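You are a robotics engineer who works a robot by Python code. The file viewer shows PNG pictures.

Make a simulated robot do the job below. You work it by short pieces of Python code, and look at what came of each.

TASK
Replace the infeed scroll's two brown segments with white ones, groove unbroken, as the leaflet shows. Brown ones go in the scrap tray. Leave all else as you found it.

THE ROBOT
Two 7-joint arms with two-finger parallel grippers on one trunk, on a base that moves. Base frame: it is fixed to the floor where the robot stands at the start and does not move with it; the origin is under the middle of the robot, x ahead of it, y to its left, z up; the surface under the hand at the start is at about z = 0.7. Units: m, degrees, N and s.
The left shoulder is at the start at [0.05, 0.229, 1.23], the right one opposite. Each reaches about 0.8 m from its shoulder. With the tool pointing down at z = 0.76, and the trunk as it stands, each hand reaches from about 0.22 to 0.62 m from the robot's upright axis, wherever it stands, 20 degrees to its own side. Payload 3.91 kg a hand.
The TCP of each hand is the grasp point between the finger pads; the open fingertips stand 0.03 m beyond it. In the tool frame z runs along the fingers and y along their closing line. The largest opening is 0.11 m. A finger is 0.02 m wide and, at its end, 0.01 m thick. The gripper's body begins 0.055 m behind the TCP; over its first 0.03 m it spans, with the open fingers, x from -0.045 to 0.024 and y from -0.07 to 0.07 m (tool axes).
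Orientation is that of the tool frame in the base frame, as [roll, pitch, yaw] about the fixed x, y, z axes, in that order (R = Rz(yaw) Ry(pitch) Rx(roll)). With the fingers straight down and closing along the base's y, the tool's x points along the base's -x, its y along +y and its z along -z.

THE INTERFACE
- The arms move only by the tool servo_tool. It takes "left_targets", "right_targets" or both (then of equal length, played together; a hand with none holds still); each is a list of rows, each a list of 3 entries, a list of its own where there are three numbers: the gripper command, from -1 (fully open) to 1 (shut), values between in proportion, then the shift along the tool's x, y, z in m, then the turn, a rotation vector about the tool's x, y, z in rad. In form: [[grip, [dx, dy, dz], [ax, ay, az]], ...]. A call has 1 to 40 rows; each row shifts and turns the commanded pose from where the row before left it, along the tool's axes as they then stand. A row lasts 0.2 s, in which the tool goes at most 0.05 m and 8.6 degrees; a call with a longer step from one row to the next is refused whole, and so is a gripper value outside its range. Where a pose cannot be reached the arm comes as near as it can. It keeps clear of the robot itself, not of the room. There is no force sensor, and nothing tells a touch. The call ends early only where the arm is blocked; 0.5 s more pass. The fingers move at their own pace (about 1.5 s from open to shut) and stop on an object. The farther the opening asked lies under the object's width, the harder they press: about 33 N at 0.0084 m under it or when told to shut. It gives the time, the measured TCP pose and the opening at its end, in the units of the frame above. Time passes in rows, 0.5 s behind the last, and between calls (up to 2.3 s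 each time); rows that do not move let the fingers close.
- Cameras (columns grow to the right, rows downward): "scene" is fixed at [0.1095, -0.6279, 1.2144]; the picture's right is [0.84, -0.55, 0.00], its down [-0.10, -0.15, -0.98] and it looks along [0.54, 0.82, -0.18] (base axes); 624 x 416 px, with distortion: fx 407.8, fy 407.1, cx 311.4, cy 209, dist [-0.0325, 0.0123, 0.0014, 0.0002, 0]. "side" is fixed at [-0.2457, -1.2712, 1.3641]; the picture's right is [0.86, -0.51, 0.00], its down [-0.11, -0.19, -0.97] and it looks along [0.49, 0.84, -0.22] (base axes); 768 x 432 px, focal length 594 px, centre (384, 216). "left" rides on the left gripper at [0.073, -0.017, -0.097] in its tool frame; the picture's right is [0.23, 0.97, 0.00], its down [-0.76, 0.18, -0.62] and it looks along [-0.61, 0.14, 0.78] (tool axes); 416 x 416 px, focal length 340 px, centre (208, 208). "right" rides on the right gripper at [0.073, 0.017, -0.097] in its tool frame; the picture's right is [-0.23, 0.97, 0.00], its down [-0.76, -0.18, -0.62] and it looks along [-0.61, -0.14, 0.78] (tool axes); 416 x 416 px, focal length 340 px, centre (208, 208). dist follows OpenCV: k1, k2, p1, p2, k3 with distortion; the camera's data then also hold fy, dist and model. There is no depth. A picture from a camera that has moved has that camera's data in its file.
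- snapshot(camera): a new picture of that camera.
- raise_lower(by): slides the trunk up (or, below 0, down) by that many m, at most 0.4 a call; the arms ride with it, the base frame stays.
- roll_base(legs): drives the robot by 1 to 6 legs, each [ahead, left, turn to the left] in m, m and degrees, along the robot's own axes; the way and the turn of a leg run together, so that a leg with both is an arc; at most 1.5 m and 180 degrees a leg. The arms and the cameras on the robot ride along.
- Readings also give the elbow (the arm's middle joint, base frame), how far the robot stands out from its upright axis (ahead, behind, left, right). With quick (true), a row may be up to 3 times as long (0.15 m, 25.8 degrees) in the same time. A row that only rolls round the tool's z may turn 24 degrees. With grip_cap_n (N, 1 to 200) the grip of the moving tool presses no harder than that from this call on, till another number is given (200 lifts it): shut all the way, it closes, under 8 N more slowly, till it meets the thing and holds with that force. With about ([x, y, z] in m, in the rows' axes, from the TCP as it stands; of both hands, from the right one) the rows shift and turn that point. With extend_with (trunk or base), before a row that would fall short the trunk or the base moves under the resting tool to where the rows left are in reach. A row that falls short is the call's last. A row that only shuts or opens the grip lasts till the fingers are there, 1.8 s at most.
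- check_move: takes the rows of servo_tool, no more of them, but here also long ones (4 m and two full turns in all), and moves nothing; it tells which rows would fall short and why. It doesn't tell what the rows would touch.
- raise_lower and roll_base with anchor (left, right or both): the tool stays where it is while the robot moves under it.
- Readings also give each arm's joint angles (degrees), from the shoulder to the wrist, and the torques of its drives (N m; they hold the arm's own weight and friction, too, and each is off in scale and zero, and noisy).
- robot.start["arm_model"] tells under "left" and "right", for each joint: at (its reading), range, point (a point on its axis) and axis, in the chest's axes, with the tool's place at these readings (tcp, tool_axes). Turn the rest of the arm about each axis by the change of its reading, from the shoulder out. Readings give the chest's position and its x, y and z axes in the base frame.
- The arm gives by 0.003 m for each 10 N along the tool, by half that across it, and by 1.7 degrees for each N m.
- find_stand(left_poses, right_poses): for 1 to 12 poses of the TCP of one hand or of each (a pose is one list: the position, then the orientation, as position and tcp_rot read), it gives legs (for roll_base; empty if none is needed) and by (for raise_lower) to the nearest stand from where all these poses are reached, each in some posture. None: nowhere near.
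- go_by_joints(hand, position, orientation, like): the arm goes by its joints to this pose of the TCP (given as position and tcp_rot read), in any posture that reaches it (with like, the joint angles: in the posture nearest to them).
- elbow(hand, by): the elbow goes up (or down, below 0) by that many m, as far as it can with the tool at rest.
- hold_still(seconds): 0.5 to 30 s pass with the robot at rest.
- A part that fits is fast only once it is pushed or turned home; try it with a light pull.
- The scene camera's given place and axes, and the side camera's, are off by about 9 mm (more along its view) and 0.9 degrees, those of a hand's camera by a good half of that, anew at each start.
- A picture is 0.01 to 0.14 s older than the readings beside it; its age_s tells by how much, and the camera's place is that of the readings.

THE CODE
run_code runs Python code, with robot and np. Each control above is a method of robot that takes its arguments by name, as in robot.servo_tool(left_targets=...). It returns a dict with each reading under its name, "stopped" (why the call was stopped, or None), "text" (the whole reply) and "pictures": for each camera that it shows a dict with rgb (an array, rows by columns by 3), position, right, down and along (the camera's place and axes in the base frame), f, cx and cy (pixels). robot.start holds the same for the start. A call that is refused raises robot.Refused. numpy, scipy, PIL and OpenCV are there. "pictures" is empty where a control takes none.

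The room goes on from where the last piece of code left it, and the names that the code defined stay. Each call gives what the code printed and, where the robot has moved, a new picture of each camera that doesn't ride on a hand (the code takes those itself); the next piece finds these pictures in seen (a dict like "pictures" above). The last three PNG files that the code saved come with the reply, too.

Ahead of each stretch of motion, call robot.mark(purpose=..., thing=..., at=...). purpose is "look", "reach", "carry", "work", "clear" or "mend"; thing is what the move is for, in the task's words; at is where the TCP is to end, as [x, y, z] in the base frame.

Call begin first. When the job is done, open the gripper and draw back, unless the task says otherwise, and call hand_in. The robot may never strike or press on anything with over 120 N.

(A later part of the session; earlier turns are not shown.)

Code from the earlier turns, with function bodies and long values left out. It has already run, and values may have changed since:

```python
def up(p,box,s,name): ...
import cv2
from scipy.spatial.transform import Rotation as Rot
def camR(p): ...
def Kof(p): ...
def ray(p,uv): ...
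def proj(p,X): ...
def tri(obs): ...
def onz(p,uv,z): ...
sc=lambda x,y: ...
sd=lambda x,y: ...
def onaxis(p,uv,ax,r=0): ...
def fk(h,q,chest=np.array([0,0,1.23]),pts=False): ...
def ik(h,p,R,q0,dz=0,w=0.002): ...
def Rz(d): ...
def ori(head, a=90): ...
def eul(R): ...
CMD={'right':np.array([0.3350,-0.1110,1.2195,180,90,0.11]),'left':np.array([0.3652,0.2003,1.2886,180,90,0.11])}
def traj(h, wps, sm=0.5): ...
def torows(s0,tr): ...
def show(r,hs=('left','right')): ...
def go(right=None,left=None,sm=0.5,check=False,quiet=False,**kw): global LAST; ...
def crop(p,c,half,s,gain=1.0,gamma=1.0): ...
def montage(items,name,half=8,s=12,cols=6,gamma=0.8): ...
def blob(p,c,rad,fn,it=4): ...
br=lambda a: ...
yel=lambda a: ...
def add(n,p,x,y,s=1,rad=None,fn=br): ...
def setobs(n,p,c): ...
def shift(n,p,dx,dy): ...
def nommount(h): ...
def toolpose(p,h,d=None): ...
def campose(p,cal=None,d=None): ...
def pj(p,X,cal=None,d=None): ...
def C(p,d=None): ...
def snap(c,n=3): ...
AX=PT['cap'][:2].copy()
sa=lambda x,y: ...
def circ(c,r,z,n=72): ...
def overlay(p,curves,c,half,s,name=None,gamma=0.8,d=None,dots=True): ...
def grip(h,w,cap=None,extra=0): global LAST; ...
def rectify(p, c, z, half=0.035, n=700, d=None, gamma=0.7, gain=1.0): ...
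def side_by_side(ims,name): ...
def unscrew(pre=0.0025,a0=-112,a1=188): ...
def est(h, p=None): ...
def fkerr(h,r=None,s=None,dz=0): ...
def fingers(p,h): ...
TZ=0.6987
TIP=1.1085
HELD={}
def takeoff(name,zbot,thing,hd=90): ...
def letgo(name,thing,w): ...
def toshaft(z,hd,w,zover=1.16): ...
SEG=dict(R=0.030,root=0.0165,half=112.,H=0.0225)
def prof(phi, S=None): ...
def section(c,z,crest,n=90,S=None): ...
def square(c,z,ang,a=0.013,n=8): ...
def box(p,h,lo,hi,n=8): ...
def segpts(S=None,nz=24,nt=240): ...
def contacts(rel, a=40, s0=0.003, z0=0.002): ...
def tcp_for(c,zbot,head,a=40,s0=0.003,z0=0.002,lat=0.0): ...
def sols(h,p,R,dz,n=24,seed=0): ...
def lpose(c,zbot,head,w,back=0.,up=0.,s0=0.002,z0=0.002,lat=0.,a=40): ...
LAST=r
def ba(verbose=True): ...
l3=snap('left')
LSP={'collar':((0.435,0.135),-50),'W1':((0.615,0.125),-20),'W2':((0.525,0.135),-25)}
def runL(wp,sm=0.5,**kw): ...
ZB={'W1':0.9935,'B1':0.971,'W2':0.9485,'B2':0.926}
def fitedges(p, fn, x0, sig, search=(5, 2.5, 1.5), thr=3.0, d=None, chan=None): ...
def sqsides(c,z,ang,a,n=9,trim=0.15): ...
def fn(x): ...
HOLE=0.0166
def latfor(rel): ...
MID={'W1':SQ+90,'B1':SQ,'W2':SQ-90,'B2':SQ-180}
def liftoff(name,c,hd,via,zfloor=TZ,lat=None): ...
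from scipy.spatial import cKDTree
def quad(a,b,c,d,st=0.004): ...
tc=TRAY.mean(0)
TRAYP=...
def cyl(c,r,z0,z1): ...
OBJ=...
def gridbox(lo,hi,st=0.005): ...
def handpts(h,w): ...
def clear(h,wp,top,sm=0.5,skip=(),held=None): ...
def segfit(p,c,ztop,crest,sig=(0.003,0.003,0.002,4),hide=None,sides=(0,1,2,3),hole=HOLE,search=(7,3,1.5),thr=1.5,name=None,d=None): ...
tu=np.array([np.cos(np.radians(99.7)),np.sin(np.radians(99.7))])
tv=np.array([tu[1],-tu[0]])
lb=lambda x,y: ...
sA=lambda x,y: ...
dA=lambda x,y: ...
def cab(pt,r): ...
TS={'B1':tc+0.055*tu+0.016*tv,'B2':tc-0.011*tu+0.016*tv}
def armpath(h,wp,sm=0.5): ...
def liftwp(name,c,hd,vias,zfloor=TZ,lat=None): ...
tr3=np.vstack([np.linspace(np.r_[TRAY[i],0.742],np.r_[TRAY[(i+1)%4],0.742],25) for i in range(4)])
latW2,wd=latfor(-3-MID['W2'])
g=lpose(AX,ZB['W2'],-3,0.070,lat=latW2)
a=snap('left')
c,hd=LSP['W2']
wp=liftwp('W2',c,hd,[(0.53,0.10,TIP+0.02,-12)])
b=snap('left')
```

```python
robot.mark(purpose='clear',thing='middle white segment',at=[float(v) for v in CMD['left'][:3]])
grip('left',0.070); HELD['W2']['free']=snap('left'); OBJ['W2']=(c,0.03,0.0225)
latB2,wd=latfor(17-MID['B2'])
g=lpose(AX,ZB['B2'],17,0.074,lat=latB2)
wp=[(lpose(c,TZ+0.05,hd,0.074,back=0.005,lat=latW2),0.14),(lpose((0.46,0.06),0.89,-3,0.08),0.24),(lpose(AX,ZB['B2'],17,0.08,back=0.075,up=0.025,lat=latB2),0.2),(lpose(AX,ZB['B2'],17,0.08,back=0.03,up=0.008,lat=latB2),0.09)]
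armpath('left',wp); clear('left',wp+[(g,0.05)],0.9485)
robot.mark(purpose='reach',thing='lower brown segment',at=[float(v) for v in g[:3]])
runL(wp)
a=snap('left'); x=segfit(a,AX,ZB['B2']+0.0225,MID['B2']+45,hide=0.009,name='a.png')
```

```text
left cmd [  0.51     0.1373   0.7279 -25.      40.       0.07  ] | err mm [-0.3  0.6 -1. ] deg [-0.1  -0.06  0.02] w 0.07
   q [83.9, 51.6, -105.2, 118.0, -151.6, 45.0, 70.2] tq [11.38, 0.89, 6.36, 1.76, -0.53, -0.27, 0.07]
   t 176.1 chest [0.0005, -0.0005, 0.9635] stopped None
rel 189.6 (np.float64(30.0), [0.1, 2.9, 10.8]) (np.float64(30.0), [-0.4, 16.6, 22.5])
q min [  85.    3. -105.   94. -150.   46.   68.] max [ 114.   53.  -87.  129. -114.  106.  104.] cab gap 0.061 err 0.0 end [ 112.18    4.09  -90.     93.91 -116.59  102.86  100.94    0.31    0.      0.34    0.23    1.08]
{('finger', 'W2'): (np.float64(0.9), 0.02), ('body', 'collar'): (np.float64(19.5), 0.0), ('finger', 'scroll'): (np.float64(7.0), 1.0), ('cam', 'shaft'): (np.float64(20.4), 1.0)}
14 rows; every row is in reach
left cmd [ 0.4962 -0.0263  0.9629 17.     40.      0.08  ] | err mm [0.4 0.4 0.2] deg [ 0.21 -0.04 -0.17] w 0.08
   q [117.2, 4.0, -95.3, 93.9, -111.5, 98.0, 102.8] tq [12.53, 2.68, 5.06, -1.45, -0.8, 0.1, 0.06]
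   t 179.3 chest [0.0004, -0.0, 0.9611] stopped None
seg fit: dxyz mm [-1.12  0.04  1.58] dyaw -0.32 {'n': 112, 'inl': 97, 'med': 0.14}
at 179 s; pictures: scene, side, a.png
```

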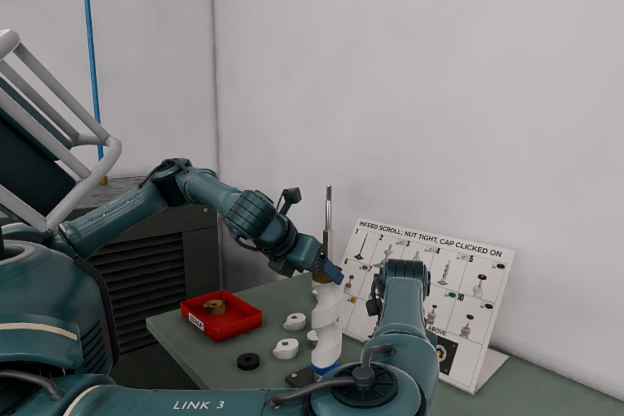

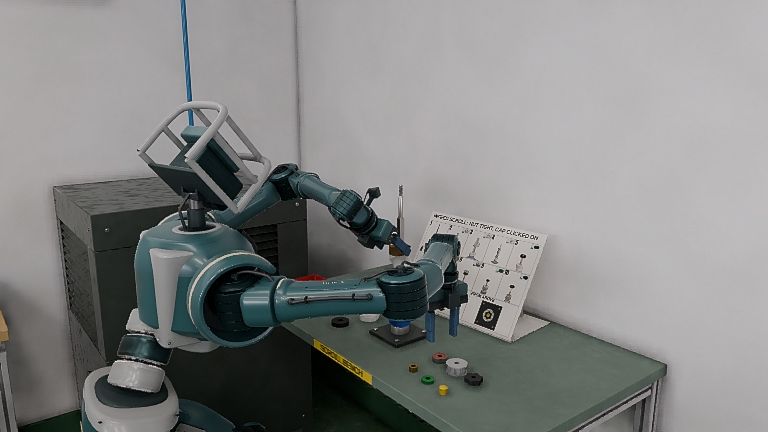

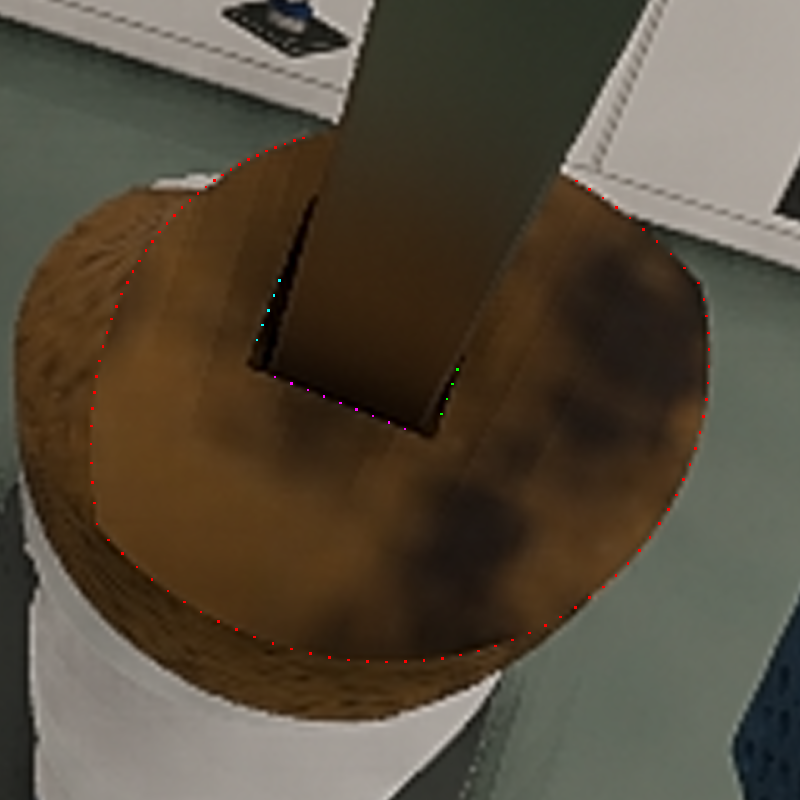

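```python
CMD['left'][:3]+=np.array([0.0004,0.0001,-0.0002])
go(left=[(g,0.05)],sm=0.4)
TS['B2']=tc-0.012*tu+0.014*tv; OBJ['B1']=(TS['B1'],0.03,0.026)
robot.mark(purpose='carry',thing='lower brown segment',at=[float(v) for v in lpose(TS['B2'],TZ+0.003,62,0)[:3]])
grip('left',0.0)
b=snap('left'); HELD['B2']={'on':b,'lat':latB2}
x=segfit(b,AX,ZB['B2']+0.0225,MID['B2']+45,hide=0.009,name='c.png')
wp=liftwp('B2',TS['B2'],62,[(0.53,0.10,TIP+0.02,25)],TZ+0.003)
armpath('left',wp); clear('left',wp,0.926,held=0.069); go(left=wp,check=True);
```

```text
left cmd [ 0.5249 -0.0175  0.9549 17.     40.      0.074 ] | err mm [-0.1  0.4  1.2] deg [ 0.13  0.25 -0.07] w 0.074
   q [115.6, 4.8, -96.9, 90.1, -113.6, 94.8, 99.3] tq [13.59, 2.11, 5.64, -1.54, -0.76, 0.13, 0.11]
   t 181.1 chest [0.0004, -0.0, 0.9611] stopped None
left cmd [ 0.5249 -0.0175  0.9549 17.     40.      0.    ] | err mm [1.1 0.7 1.5] deg [0.13 0.25 0.03] w 0.0583
   q [115.6, 4.9, -96.9, 90.2, -113.6, 94.9, 99.4] tq [13.21, 2.39, 5.57, -1.38, -0.84, -0.03, 0.08]
   t 182.1 chest [0.0004, -0.0, 0.9611] stopped None
seg fit: dxyz mm [-0.22 -0.23  0.48] dyaw 0.16 {'n': 108, 'inl': 91, 'med': 0.17}
q min [  96.   -2. -118.   62. -134.   95.   73.] max [ 132.   51.  -87.  119. -104.  110.  133.] cab gap 0.065 err 0.0 end [  96.14   49.35 -118.48  115.31 -134.49  100.58  132.83    0.07    0.      0.27    0.45    0.97]
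{('finger', 'scroll'): (np.float64(5.5), 0.0), ('finger', 'shaft'): (np.float64(24.6), 0.12), ('cam', 'shaft'): (np.float64(20.4), 0.1), ('finger', 'tray'): (np.float64(9.9), 0.92), ('finger', 'B1'): (np.float64(6.2), 0.99), ('body', 'tray'): (np.float64(0.5), 1.0)}
33 rows; every row is in reach
at 182 s; pictures: scene, side, c.png
```

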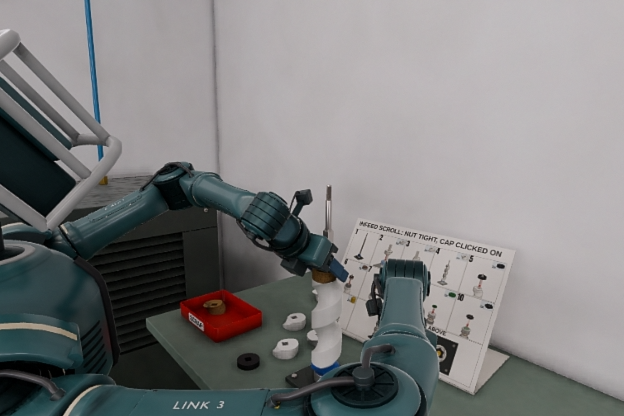

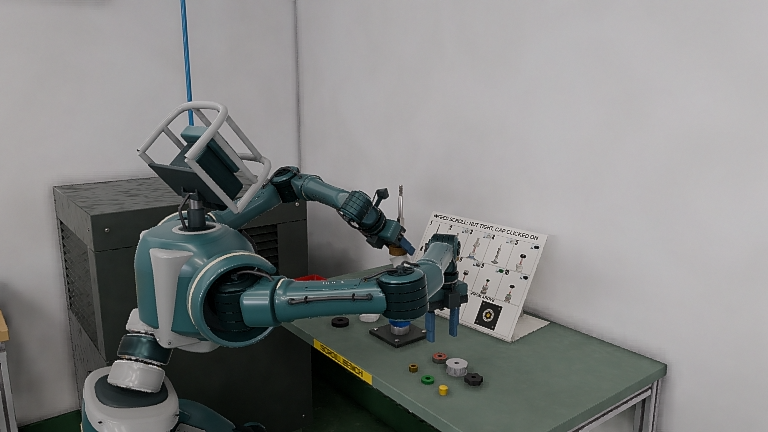

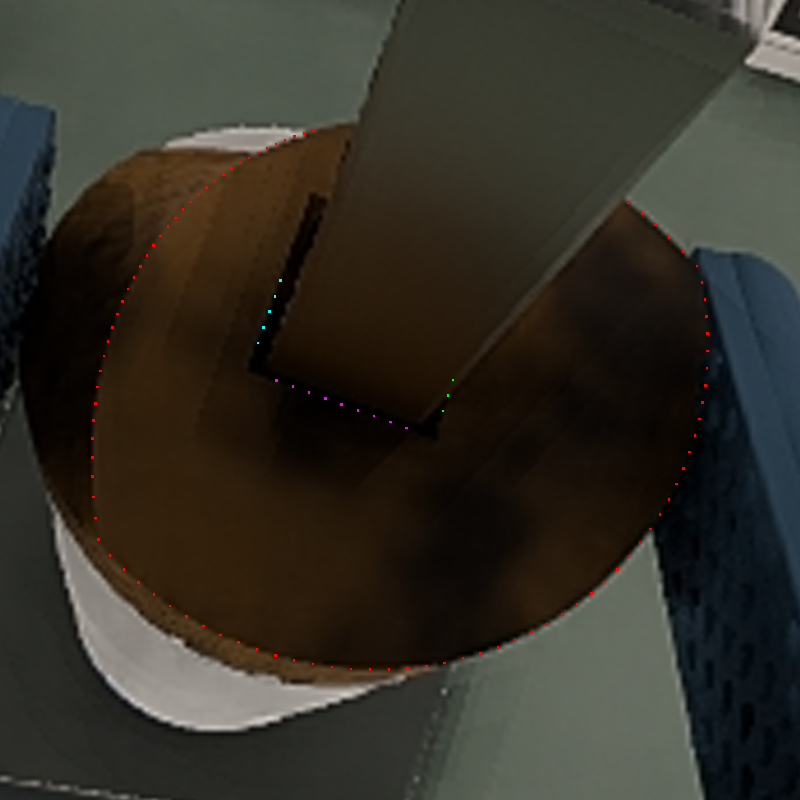

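```python
tT=cKDTree(TRAYP); tB=cKDTree(cyl(TS['B1'],0.03,TZ,TZ+0.026)); hp=handpts('left',0.068); res=[]
for hd_ in(45,50,55,60,65):
    for u_ in(-0.014,-0.011,-0.008,-0.005):
        for v_ in(0.008,0.012,0.016,0.02,0.024):
            c_=tc+u_*tu+v_*tv; s=lpose(c_,TZ+0.004,hd_,0.068); R=ori(hd_,40)
            F=hp['finger']@R.T+s[:3]; B=hp['body']@R.T+s[:3]
            ds=[tT.query(F)[0].min()-0.002,tT.query(B)[0].min(),tB.query(F)[0].min()+0.002,np.linalg.norm(c_-TS['B1'])-0.057]
            res.append((min(ds),hd_,u_,v_,np.round(np.array(ds)*1e3,1)))
res.sort(key=lambda r:-r[0]); 
for r_ in res[:5]: print(r_)
_,hdB,u_,v_,_=res[0]; TS['B2']=tc+u_*tu+v_*tv
wp=liftwp('B2',TS['B2'],hdB,[(0.53,0.10,TIP+0.02,25)],TZ+0.0037)
o=armpath('left',wp)
if res[0][0]>0.0035 and o[:,7].min()>0.03:
    robot.mark(purpose='carry',thing='lower brown segment',at=[float(v) for v in wp[-1][0][:3]])
    runL(wp); print(LAST['left_elbow'],LAST['stands out'])
    a=snap('left'); up(a,None,2,'a.png')
```

```text
(np.float64(0.004196111720219205), 60, -0.008, 0.012, array([8.5, 4.2, 4.9, 5. ]))
(np.float64(0.0034218425073763476), 60, -0.011, 0.016, array([6.9, 3.4, 5. , 8.1]))
(np.float64(0.0032268326880381367), 55, -0.011, 0.02, array([4.4, 5.8, 3.2, 8.5]))
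(np.float64(0.0031335438588594978), 60, -0.011, 0.012, array([8.5, 3.1, 7.3, 8. ]))
(np.float64(0.003088258368493351), 55, -0.014, 0.016, array([ 8.4,  3.1,  3.8, 11.1]))
q min [  96.   -2. -119.   62. -136.   95.   73.] max [ 132.   53.  -87.  121. -104.  110.  131.] cab gap 0.058 err 0.0 end [  96.36   51.19 -118.79  117.08 -136.29   99.65  131.28    0.07    0.      0.26    0.46    0.97]
34 rows; every row is in reach
left cmd [ 0.4587  0.3413  0.7316 60.     40.      0.    ] | err mm [-1.1 -0.   0.6] deg [ 0.05 -0.32 -0.11] w 0.0583
   q [104.4, 47.6, -129.2, 117.2, -132.2, 95.1, 136.3] tq [11.26, -1.4, 4.98, 0.5, -0.56, 0.55, 0.06]
   t 189.2 chest [0.0005, -0.0, 0.9612] stopped None
[0.2655, 0.4473, 1.0029] [0.576, 0.295, 0.519, 0.488]
at 189 s; pictures: scene, side, a.png
```

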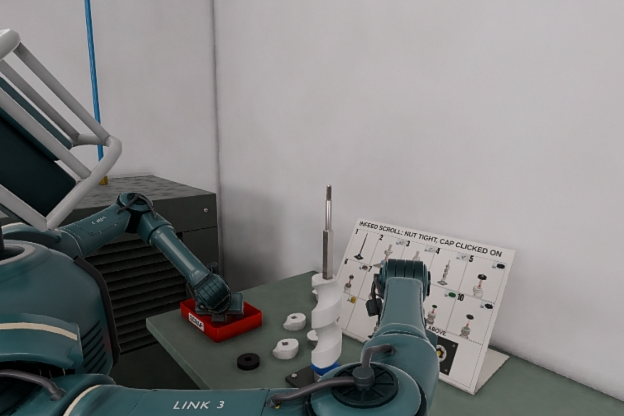

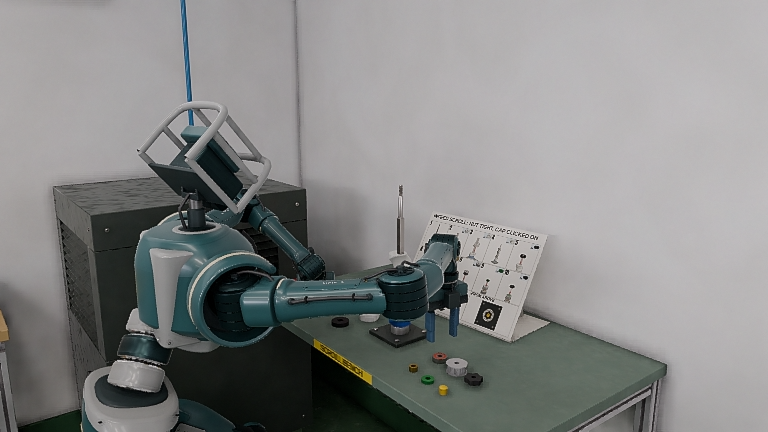

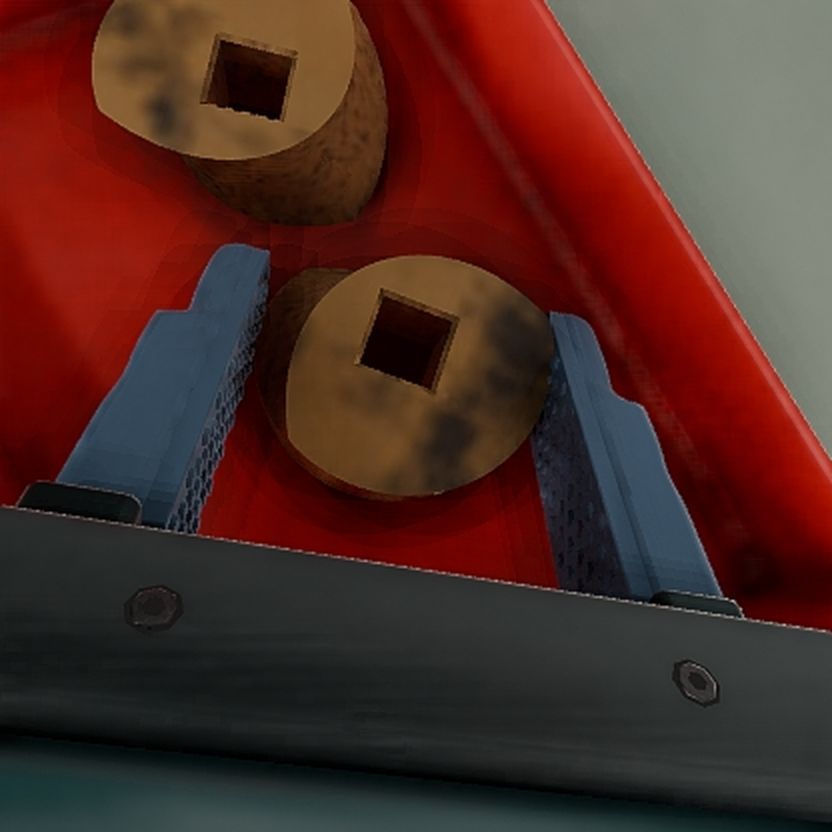

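```python
robot.mark(purpose='clear',thing='lower brown segment',at=[float(v) for v in CMD['left'][:3]])
grip('left',0.068); a=snap('left'); OBJ['B2']=(TS['B2'],0.03,0.026)
sp1=np.array([0.6106,0.238]); m1=-93.
def latfor(rel,s0=0.002):
    a,b=contacts(rel,s0=s0); print('rel',rel,a,b); return (a[0]-b[0])/2000,(a[0]+b[0])/1000
lat1,wd=latfor(93,0.004); h1=m1+93
g=lpose(sp1,TZ,h1,0.072,lat=lat1,s0=0.004)
wp=[(lpose(TS['B2'],TZ+0.085,60,0.068),0.13),(lpose(sp1,TZ+0.075,h1+5,0.078,back=0.02,lat=lat1,s0=0.004),0.2),(lpose(sp1,TZ+0.04,h1,0.078,back=0.005,lat=lat1,s0=0.004),0.1)]
armpath('left',wp+[(g,0.05)]); clear('left',wp,0.926,skip=('B2',)); clear('left',wp+[(g,0.05)],0.926,skip=('B2',))
robot.mark(purpose='reach',thing='near white spare segment',at=[float(v) for v in g[:3]])
runL(wp)
b=snap('left'); x=segfit(b,sp1,TZ+0.0225,m1+45,name='c.png',search=(12,5,2.5,1.5),sig=(0.004,0.004,0.001,6))
side_by_side([up(a,None,1.7,'x.png'),overlay(b,[tr3],(208,208),208,1.7)],'a.png')
```

```text
left cmd [ 0.4587  0.3413  0.7316 60.     40.      0.068 ] | err mm [-0.3 -0.   0.6] deg [-0.18 -0.12 -0.03] w 0.0681
   q [104.5, 47.7, -129.0, 117.2, -131.9, 94.9, 136.0] tq [11.31, -1.61, 4.68, 0.61, -0.59, 0.65, 0.1]
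   t 189.8 chest [0.0004, -0.0, 0.9612] stopped None
rel 93 (np.float64(19.6), [6.7, 22.5, 22.5]) (np.float64(30.0), [0.3, 2.9, 22.5])
q min [ 102.   44. -129.  101. -148.   45.   90.] max [ 115.   50. -125.  120. -126.   98.  135.] cab gap 0.07 err 0.0 end [ 101.68   43.99 -126.54  101.41 -147.98   44.86   93.6     0.1     0.      0.28    0.43    1.  ]
{('finger', 'tray'): (np.float64(10.5), 0.0), ('finger', 'B1'): (np.float64(2.9), 0.0), ('body', 'tray'): (np.float64(4.2), 0.0), ('finger', 'sp1'): (np.float64(20.4), 1.0)}
{('finger', 'tray'): (np.float64(10.5), 0.0), ('finger', 'B1'): (np.float64(2.9), 0.0), ('body', 'tray'): (np.float64(4.2), 0.0), ('finger', 'sp1'): (np.float64(1.0), 0.98)}
15 rows; every row is in reach
left cmd [ 0.593   0.2328  0.7676  0.     40.      0.078 ] | err mm [-0.9 -1.  -1.2] deg [0.13 0.   0.15] w 0.0771
   q [106.2, 46.1, -124.6, 104.8, -141.8, 47.5, 88.2] tq [13.1, -0.68, 6.19, 0.14, -0.66, -0.1, 0.11]
   t 193.1 chest [-0.0009, -0.0003, 0.9617] stopped None
seg fit: dxyz mm [-2.1   0.51  0.2 ] dyaw -1.76 {'n': 143, 'inl': 132, 'med': 0.09}
at 193 s; pictures: scene, side, c.png, x.png, a.png
```

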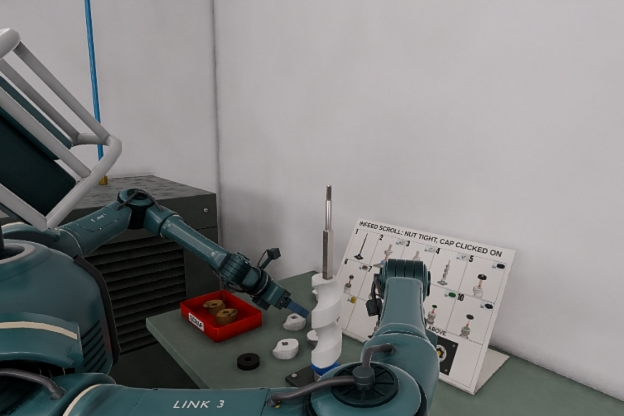

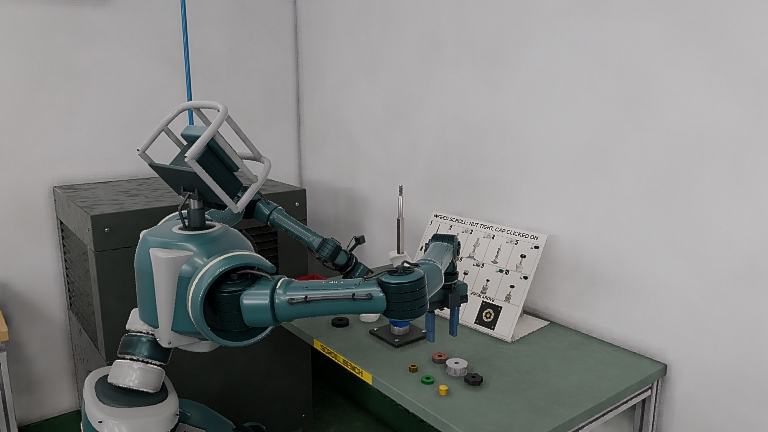

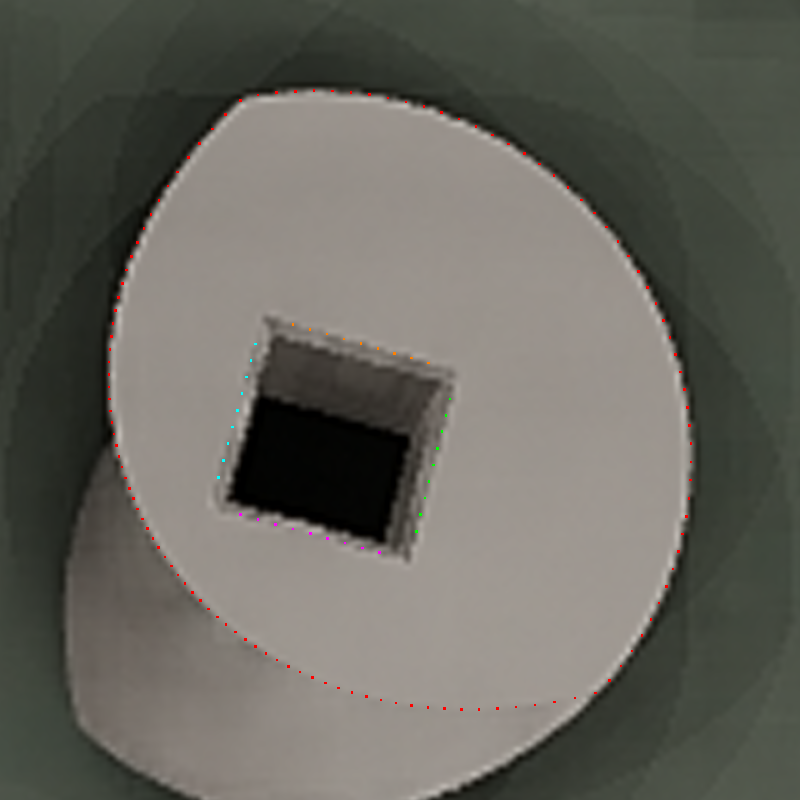

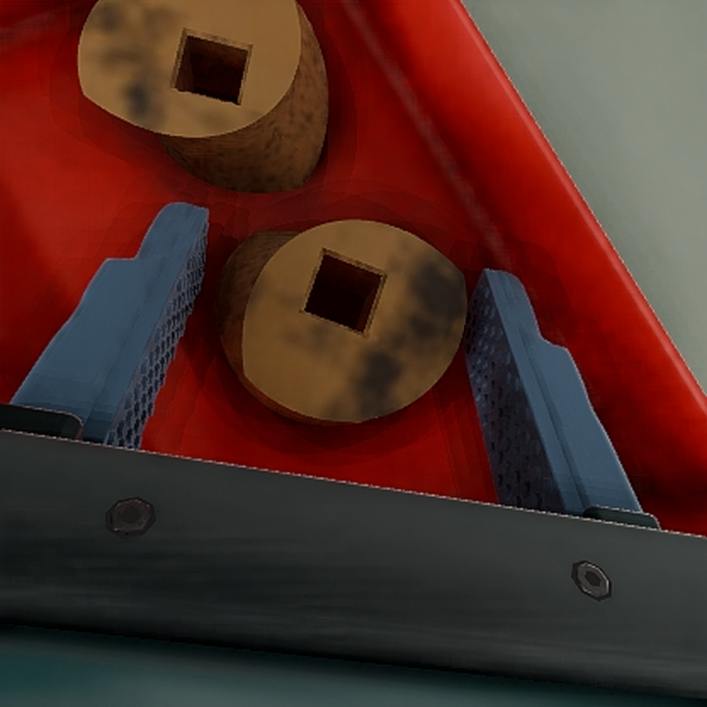

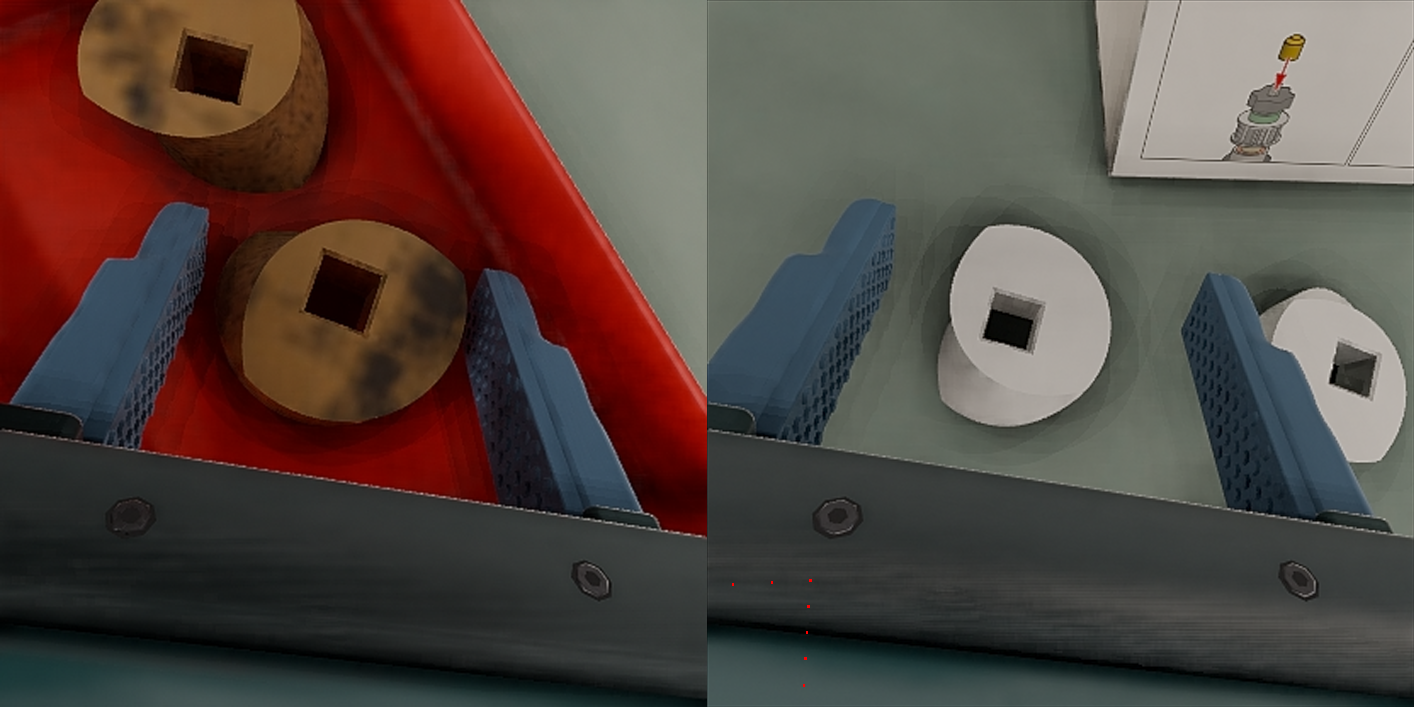

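```python
sp1=sp1+x[:2]; m1=m1+x[3]; h1=m1+93
g=lpose(sp1,TZ,h1,0.072,lat=lat1,s0=0.004,z0=0.0025)
wp=[(lpose(sp1,TZ+0.022,h1,0.076,lat=lat1,s0=0.004),0.07),(g,0.05)]
clear('left',wp,0.926,skip=('sp1',))
go(left=wp,sm=0.4); a=snap('left')
robot.mark(purpose='carry',thing='near white spare segment',at=[float(v) for v in lpose(AX,ZB['B2'],-80,0,lat=lat1)[:3]])
grip('left',0.0); b=snap('left')
def segmodel(c,ztop,crest,tilt=(0,0)):
    # curves of a segment: top outline, bottom outline, bore rim, bore neck, bore foot
    H=SEG['H']; cv=[section((0,0),0,crest,120),section((0,0),-H,crest-90,120)]+sqsides((0,0),0,crest+45,HOLE)+sqsides((0,0),-0.001,crest+45,0.0146)+sqsides((0,0),-H+0.001,crest+45,0.0146)
    R=Rot.from_rotvec([tilt[0],tilt[1],0]).as_matrix(); return [q@R.T+np.r_[c,ztop] for q in cv]
from matplotlib.path import Path
```

```text
{('body', 'tray'): (np.float64(3.9), 1.0), ('finger', 'tray'): (np.float64(15.9), 1.0)}
left cmd [ 0.5958  0.2337  0.7281 -1.7623 40.      0.072 ] | err mm [ 0.3  0.  -0.3] deg [ 0.06 -0.   -0.06] w 0.0728
   q [99.8, 46.0, -123.8, 101.9, -148.1, 44.0, 90.0] tq [13.06, -0.88, 6.09, 0.08, -0.61, -0.1, 0.09]
   t 194.6 chest [-0.0009, -0.0003, 0.9617] stopped None
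left cmd [ 0.5958  0.2337  0.7281 -1.7623 40.      0.    ] | err mm [ 0.3 -0.1 -0.2] deg [ 0.06 -0.   -0.06] w 0.048
   q [99.8, 46.0, -123.8, 101.9, -148.1, 44.1, 90.0] tq [13.12, -0.64, 6.04, 0.14, -0.51, -0.01, 0.08]
   t 195.8 chest [-0.0009, -0.0003, 0.9617] stopped None
Traceback (most recent call last):
  File "code70", line 13, in <module>
    from matplotlib.path import Path
ModuleNotFoundError: No module named 'matplotlib'
at 196 s; pictures: scene, side
```

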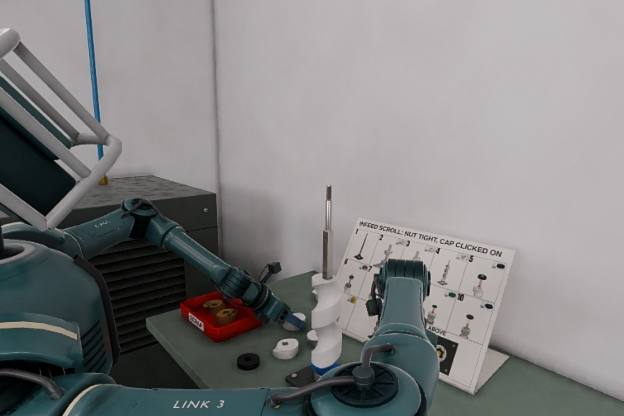

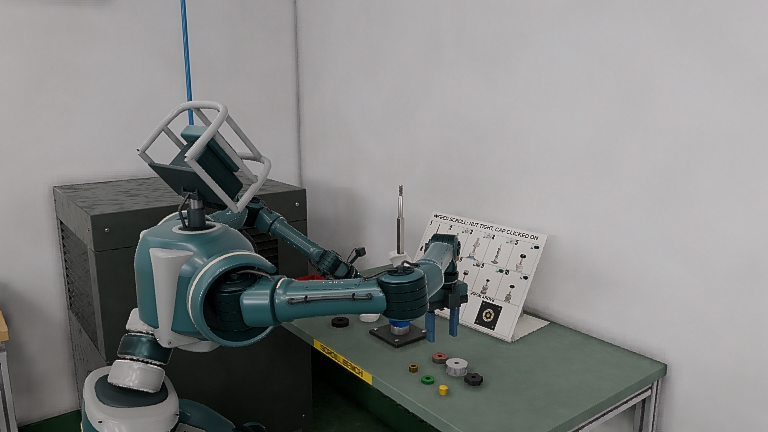

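```python
def inpoly(uv,poly,margin=0.):
    pl=np.asarray(poly,np.float32).reshape(-1,1,2); return np.array([cv2.pointPolygonTest(pl,(float(u),float(v)),True) for u,v in uv])
def fingerpolys(p):
    h=p['cam']; t,R=toolpose(p,h); w=p['read'][h+'_grip_width']; out=[]
    for sg in(1,-1):
        X=np.array([[x,sg*(w/2+y),z] for x in(-0.0098,0.0098) for y in(0.0003,0.011) for z in(-0.04,0.03)])@R.T+t
        out.append(cv2.convexHull(pj(p,X).astype(np.float32))[:,0])
    return out
def seg6(p,c,ztop,crest,name=None,sig=(0.002,0.002,0.001,3,0.02,0.02),search=(5,2,1.2),hide=None):
    x0=np.zeros(6); cam=campose(p)[0]
    for rep in range(2):
        cv=segmodel(np.array(c)+x0[:2],ztop+x0[2],crest+x0[3],x0[4:]); U=[pj(p,q) for q in cv]; FP=fingerpolys(p)
        hull=cv2.convexHull(np.vstack([pj(p,section(np.array(c)+x0[:2],ztop+x0[2]-f*SEG['H'],crest+x0[3]-90*f,60)) for f in np.linspace(0,1,10)]).astype(np.float32))[:,0]
        neck=np.vstack(U[6:10]); neck=cv2.convexHull(pj(p,square(np.array(c)+x0[:2],ztop+x0[2]-0.001,crest+x0[3]+45,0.0146)).astype(np.float32))[:,0]
        M=[np.ones(len(u),bool) for u in U]
        M[1]=(inpoly(U[1],hull)<0.7)&(inpoly(U[1],U[0])<-3)&(np.max([inpoly(U[1],f) for f in FP],0)<-2)
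        for k in range(10,14): M[k]=inpoly(U[k],neck)>2.5
        for k in range(2,6): M[k][:]=False
        if hide:
            for k,X in enumerate(cv):
                v=X[:,:2]-cam[:2]; t=np.clip(((AX-cam[:2])@v.T)/(v*v).sum(1),0,1); dd=np.linalg.norm(cam[:2]+v*t[:,None]-AX,axis=1); M[k]&=(dd>hide)|(t>=1)
        fn=lambda x:[(q,k<2,M[k]) for k,q in enumerate(segmodel(np.array(c)+x[:2],ztop+x[2],crest+x[3],x[4:]))]
        base=x0.copy()
        x0,info=fitedges(p,fn,base,sig,search=search if rep==0 else (1.5,1.2),thr=1.5)
    print('seg6: dxyz mm',np.round(x0[:3]*1e3,2),'dyaw',round(x0[3],2),'tilt',np.round(np.degrees(x0[4:]),2),info)
    if name:
        cv=[q[0][q[2]] for q in fn(x0) if q[2].any()]; uv=pj(p,np.vstack(cv)); cen=(uv.max(0)+uv.min(0))/2; half=int((uv.max(0)-uv.min(0)).max()*0.6)
        overlay(p,cv,cen,half,450/half,name,gamma=1.0)
    return x0
xa=seg6(a,sp1,TZ+0.0225,m1+45); xb=seg6(b,sp1,TZ+0.0225,m1+45,name='a.png')
HELD['S1']={'on':b}
```

```text
seg6: dxyz mm [ 0.16 -0.52 -0.6 ] dyaw 0.17 tilt [-0.2  -0.23] {'n': 206, 'inl': 206, 'med': 0.1}
seg6: dxyz mm [ 0.24  0.23 -0.82] dyaw 0.13 tilt [-0.08 -0.21] {'n': 198, 'inl': 186, 'med': 0.12}
at 196 s; pictures: a.png
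```

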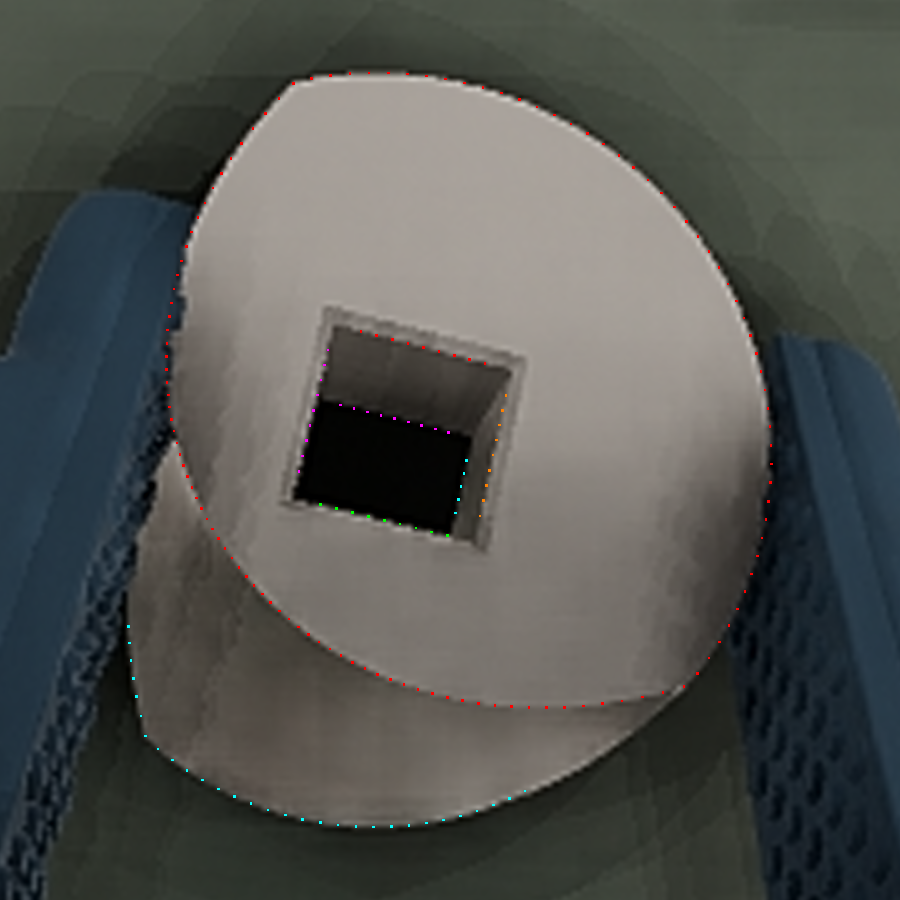

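```python
INH={}
def sethand(p,h,c,ztop,mid=None):
    t,R=toolpose(p,h); INH[h]=dict(p=R.T@(np.r_[c,ztop]-t),rel=None if mid is None else p['cmd'][h][3]-mid); print('in hand',INH[h])
def hpose(h,c,ztop,head,w=0.0):
    a=40 if h=='left' else 90; t=np.r_[c,ztop]-ori(head,a)@INH[h]['p']; return [t[0],t[1],t[2],head,a,w]
def where(h):
    s=CMD[h]; X=s[:3]+ori(s[3],s[4])@INH[h]['p']; return X,(None if INH[h]['rel'] is None else s[3]-INH[h]['rel'])
sethand(b,'left',sp1+xb[:2],TZ+0.0225+xb[2],m1+xb[3])
H=SEG['H']; hd=MID['B2']+INH['left']['rel']; print(hd)
wp=[(hpose('left',sp1,TZ+H+0.06,h1),0.1),(hpose('left',(0.565,0.13),TIP+H+0.01,-66),0.24,36),(hpose('left',AX+[0,0.02],TIP+H+0.025,hd),0.18,36),(hpose('left',AX,TIP+H+0.008,hd),0.06)]
armpath('left',wp); clear('left',wp,0.926,skip=('sp1',),held=0.048); OBJ.pop('sp1')
runL(wp); print(LAST['left_elbow'],LAST['stands out'])
a=snap('left'); s=snap('scene'); X,m=where('left'); x=seg6(a,X[:2],X[2],m+45)
cv=segmodel(X[:2]+x[:2],X[2]+x[2],m+45+x[3],x[4:])
side_by_side([overlay(a,[circ(AX,0.004,TIP,24),np.vstack(cv[6:10]),section(AX,0.926,MID['B2']-45)],(200,180),100,3.6),overlay(s,[cv[0],cv[1],np.vstack(cv[10:]),circ(AX,0.004,TIP,24)],(329,175),30,12)],'a.png')
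```

```text
in hand {'p': array([ 0.0023, -0.0054,  0.0148]), 'rel': np.float64(92.86806836514428)}
-79.73193163485571
q min [ 100.   19. -124.   54. -147.   38.  -33.] max [124.  52. -86. 106. -42.  79.  89.] cab gap 0.074 err 0.001 end [122.32  18.52 -86.1   56.16 -42.75  75.91 -32.41   0.24   0.     0.3    0.31   1.12]
{('finger', 'tray'): (np.float64(15.9), 0.0), ('body', 'tray'): (np.float64(3.9), 0.0), ('finger', 'shaft'): (np.float64(18.7), 1.0)}
21 rows; every row is in reach
left cmd [  0.5312  -0.0016   1.1468 -79.7319  40.       0.    ] | err mm [-0.1 -0.8  1. ] deg [ 0.   -0.   -0.27] w 0.048
   q [122.9, 18.4, -87.2, 56.0, -41.6, 75.6, -33.0] tq [14.46, 0.23, 5.06, -1.15, 0.44, -0.64, 0.11]
   t 200.4 chest [-0.0009, -0.0004, 0.9612] stopped None
[0.301, 0.3087, 1.1234] [0.582, 0.295, 0.372, 0.488]
seg6: dxyz mm [ 0.03  0.04 -0.26] dyaw -0.19 tilt [-0.33  0.24] {'n': 198, 'inl': 185, 'med': 0.15}
at 200 s; pictures: scene, side, a.png
```

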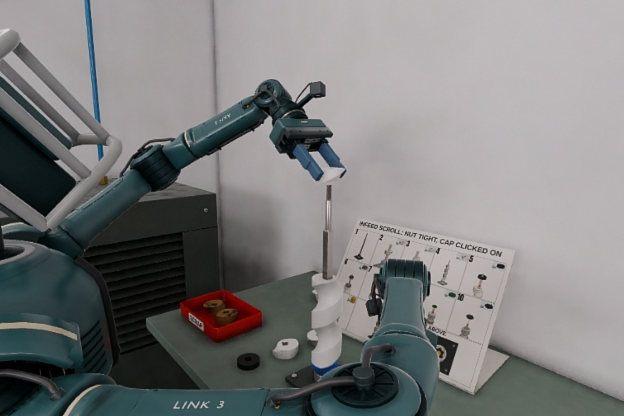

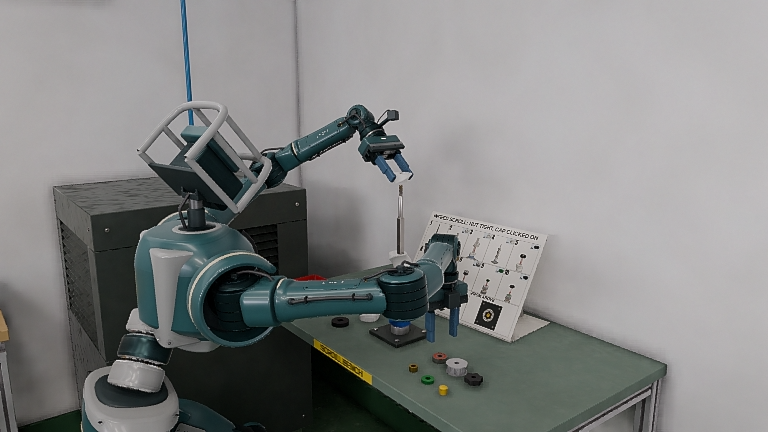

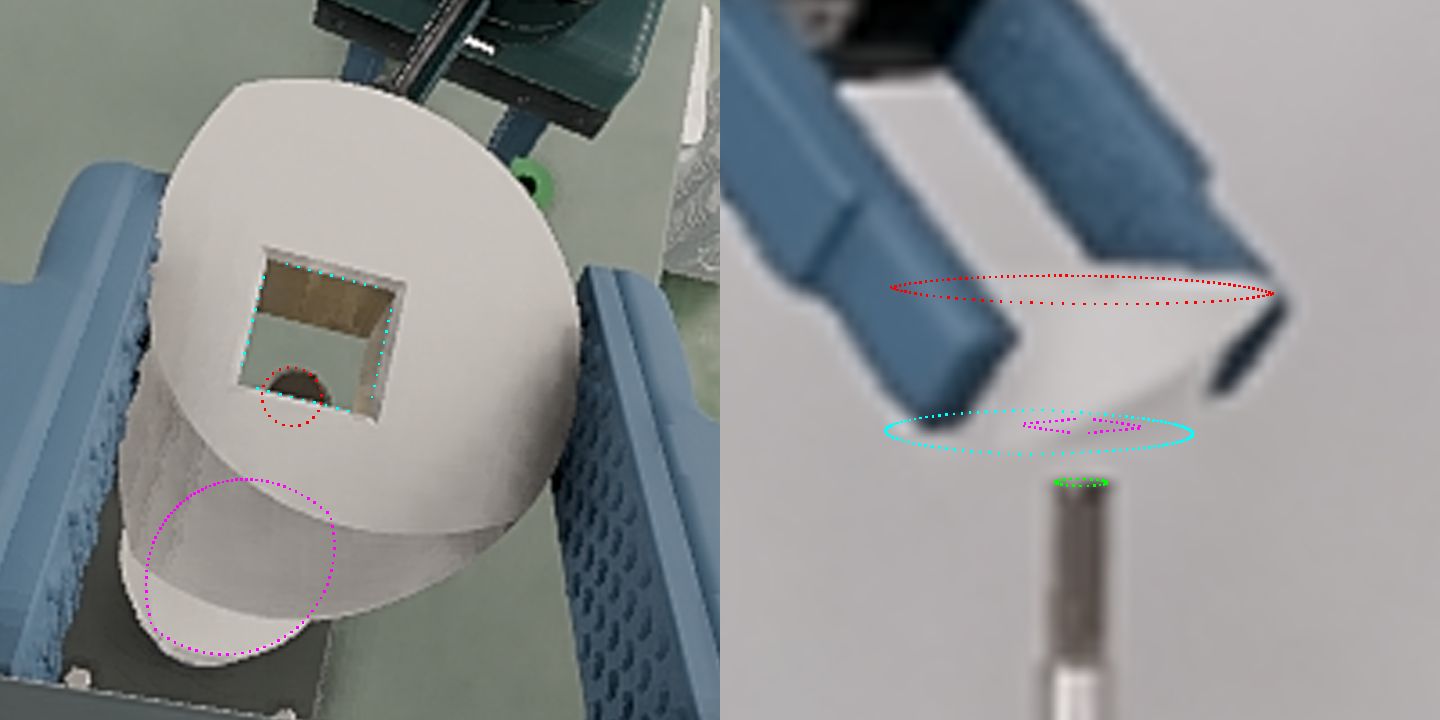

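```python
def tipfit(p,name=None,zsig=0.001):
    fn=lambda x:[(circ(AX+x[:2],0.004,TIP+x[2],49)[:-1],True,None)]
    x,info=fitedges(p,fn,[0,0,0],[0.003,0.003,zsig],search=(9,3,1.5),thr=1.5)
    print('tip fit mm',np.round(x*1e3,2),info); return x
go(left=[(hpose('left',AX,1.090+H,hd),0.04),(hpose('left',AX,1.072+H,hd),0.035),(hpose('left',AX,1.034+H,hd),0.07)],sm=0.4)
a=snap('left'); X,m=where('left'); x=seg6(a,X[:2],X[2],m+45,hide=0.007); xt=tipfit(a)
cv=segmodel(X[:2]+x[:2],X[2]+x[2],m+45+x[3],x[4:])
overlay(a,[circ(AX+xt[:2],0.004,TIP+xt[2],24),np.vstack(cv[6:10]),circ(AX+xt[:2],0.006,X[2],24),cv[0]],(210,150),110,4.2,'a.png');
```

```text
left cmd [  0.5312  -0.0016   1.0643 -79.7319  40.       0.    ] | err mm [-0.3 -0.2 -0.1] deg [ 0.   -0.   -0.07] w 0.048
   q [116.8, 25.8, -90.7, 72.4, -44.2, 63.9, -32.3] tq [14.28, 0.54, 6.01, -1.19, 0.36, -0.76, 0.05]
   t 202.9 chest [0.0006, -0.0002, 0.9599] stopped None
seg6: dxyz mm [ 0.02  0.04 -0.35] dyaw -0.01 tilt [-0.28  0.11] {'n': 151, 'inl': 138, 'med': 0.14}
tip fit mm [ 0.02  7.62 13.31] {'n': 46, 'inl': 41, 'med': 0.18}
at 203 s; pictures: scene, side, a.png
```

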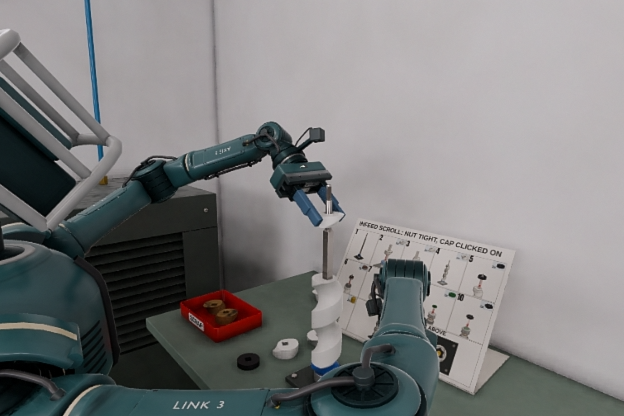

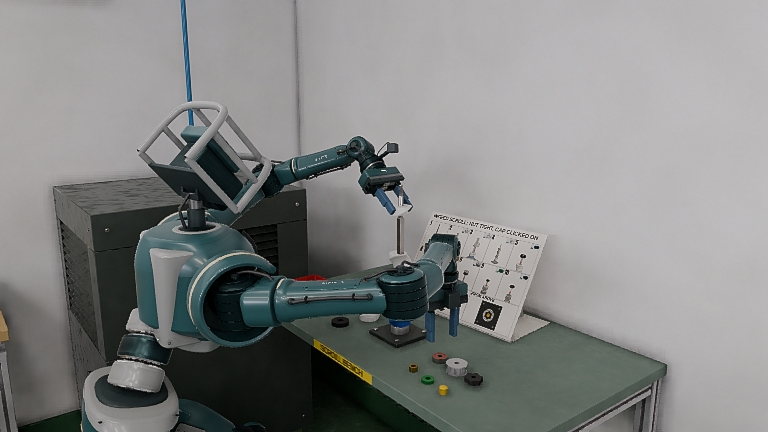

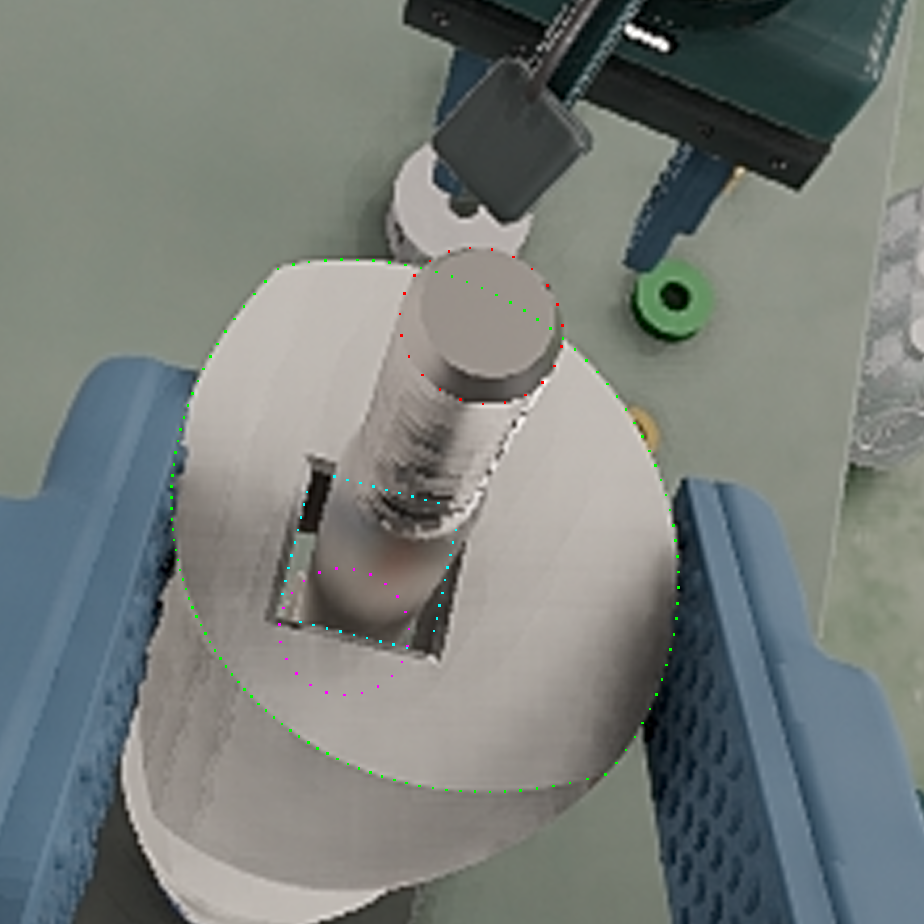

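```python
def tipcv(x,cam):
    c=AX+x[:2]; a_=circ(c,0.004,TIP+x[2],49)[:-1]; b_=circ(c,0.005,TIP+x[2]-0.0015,49)[:-1]
    v=(cam[:2]-c)/np.linalg.norm(cam[:2]-c)
    return [(a_,True,None),(b_,True,((b_[:,:2]-c)@v)>0.001)]
def tipfit(p,zsig=0.0002,name=None):
    cam=campose(p)[0]; best=None
    for dx in(-0.001,0,0.001):
        for dy in(-0.001,0,0.001):
            x,info=fitedges(p,lambda x:tipcv(x,cam),[dx,dy,0],[0.003,0.003,zsig],search=(3,1.5),thr=1.5)
            sc=info['inl']-abs(x[2])*1e4
            if best is None or sc>best[0]: best=(sc,x,info)
    _,x,info=best; print('tip fit mm',np.round(x*1e3,2),info)
    if name: overlay(p,[q[0] if q[2] is None else q[0][q[2]] for q in tipcv(x,cam)],pj(p,[*AX,TIP])[0],35,10,name)
    return x
xt=tipfit(a,name='a.png'); tipfit(l3,name='b.png')
print('segment - shaft mm',(X[:2]+x[:2]-AX-xt[:2])*1e3)
```

```text
tip fit mm [-0.47 -0.01  0.34] {'n': 67, 'inl': 60, 'med': 0.17}
tip fit mm [-0.59  0.53  1.93] {'n': 66, 'inl': 61, 'med': 0.22}
segment - shaft mm [0.4928 0.049 ]
at 203 s; pictures: a.png, b.png
```

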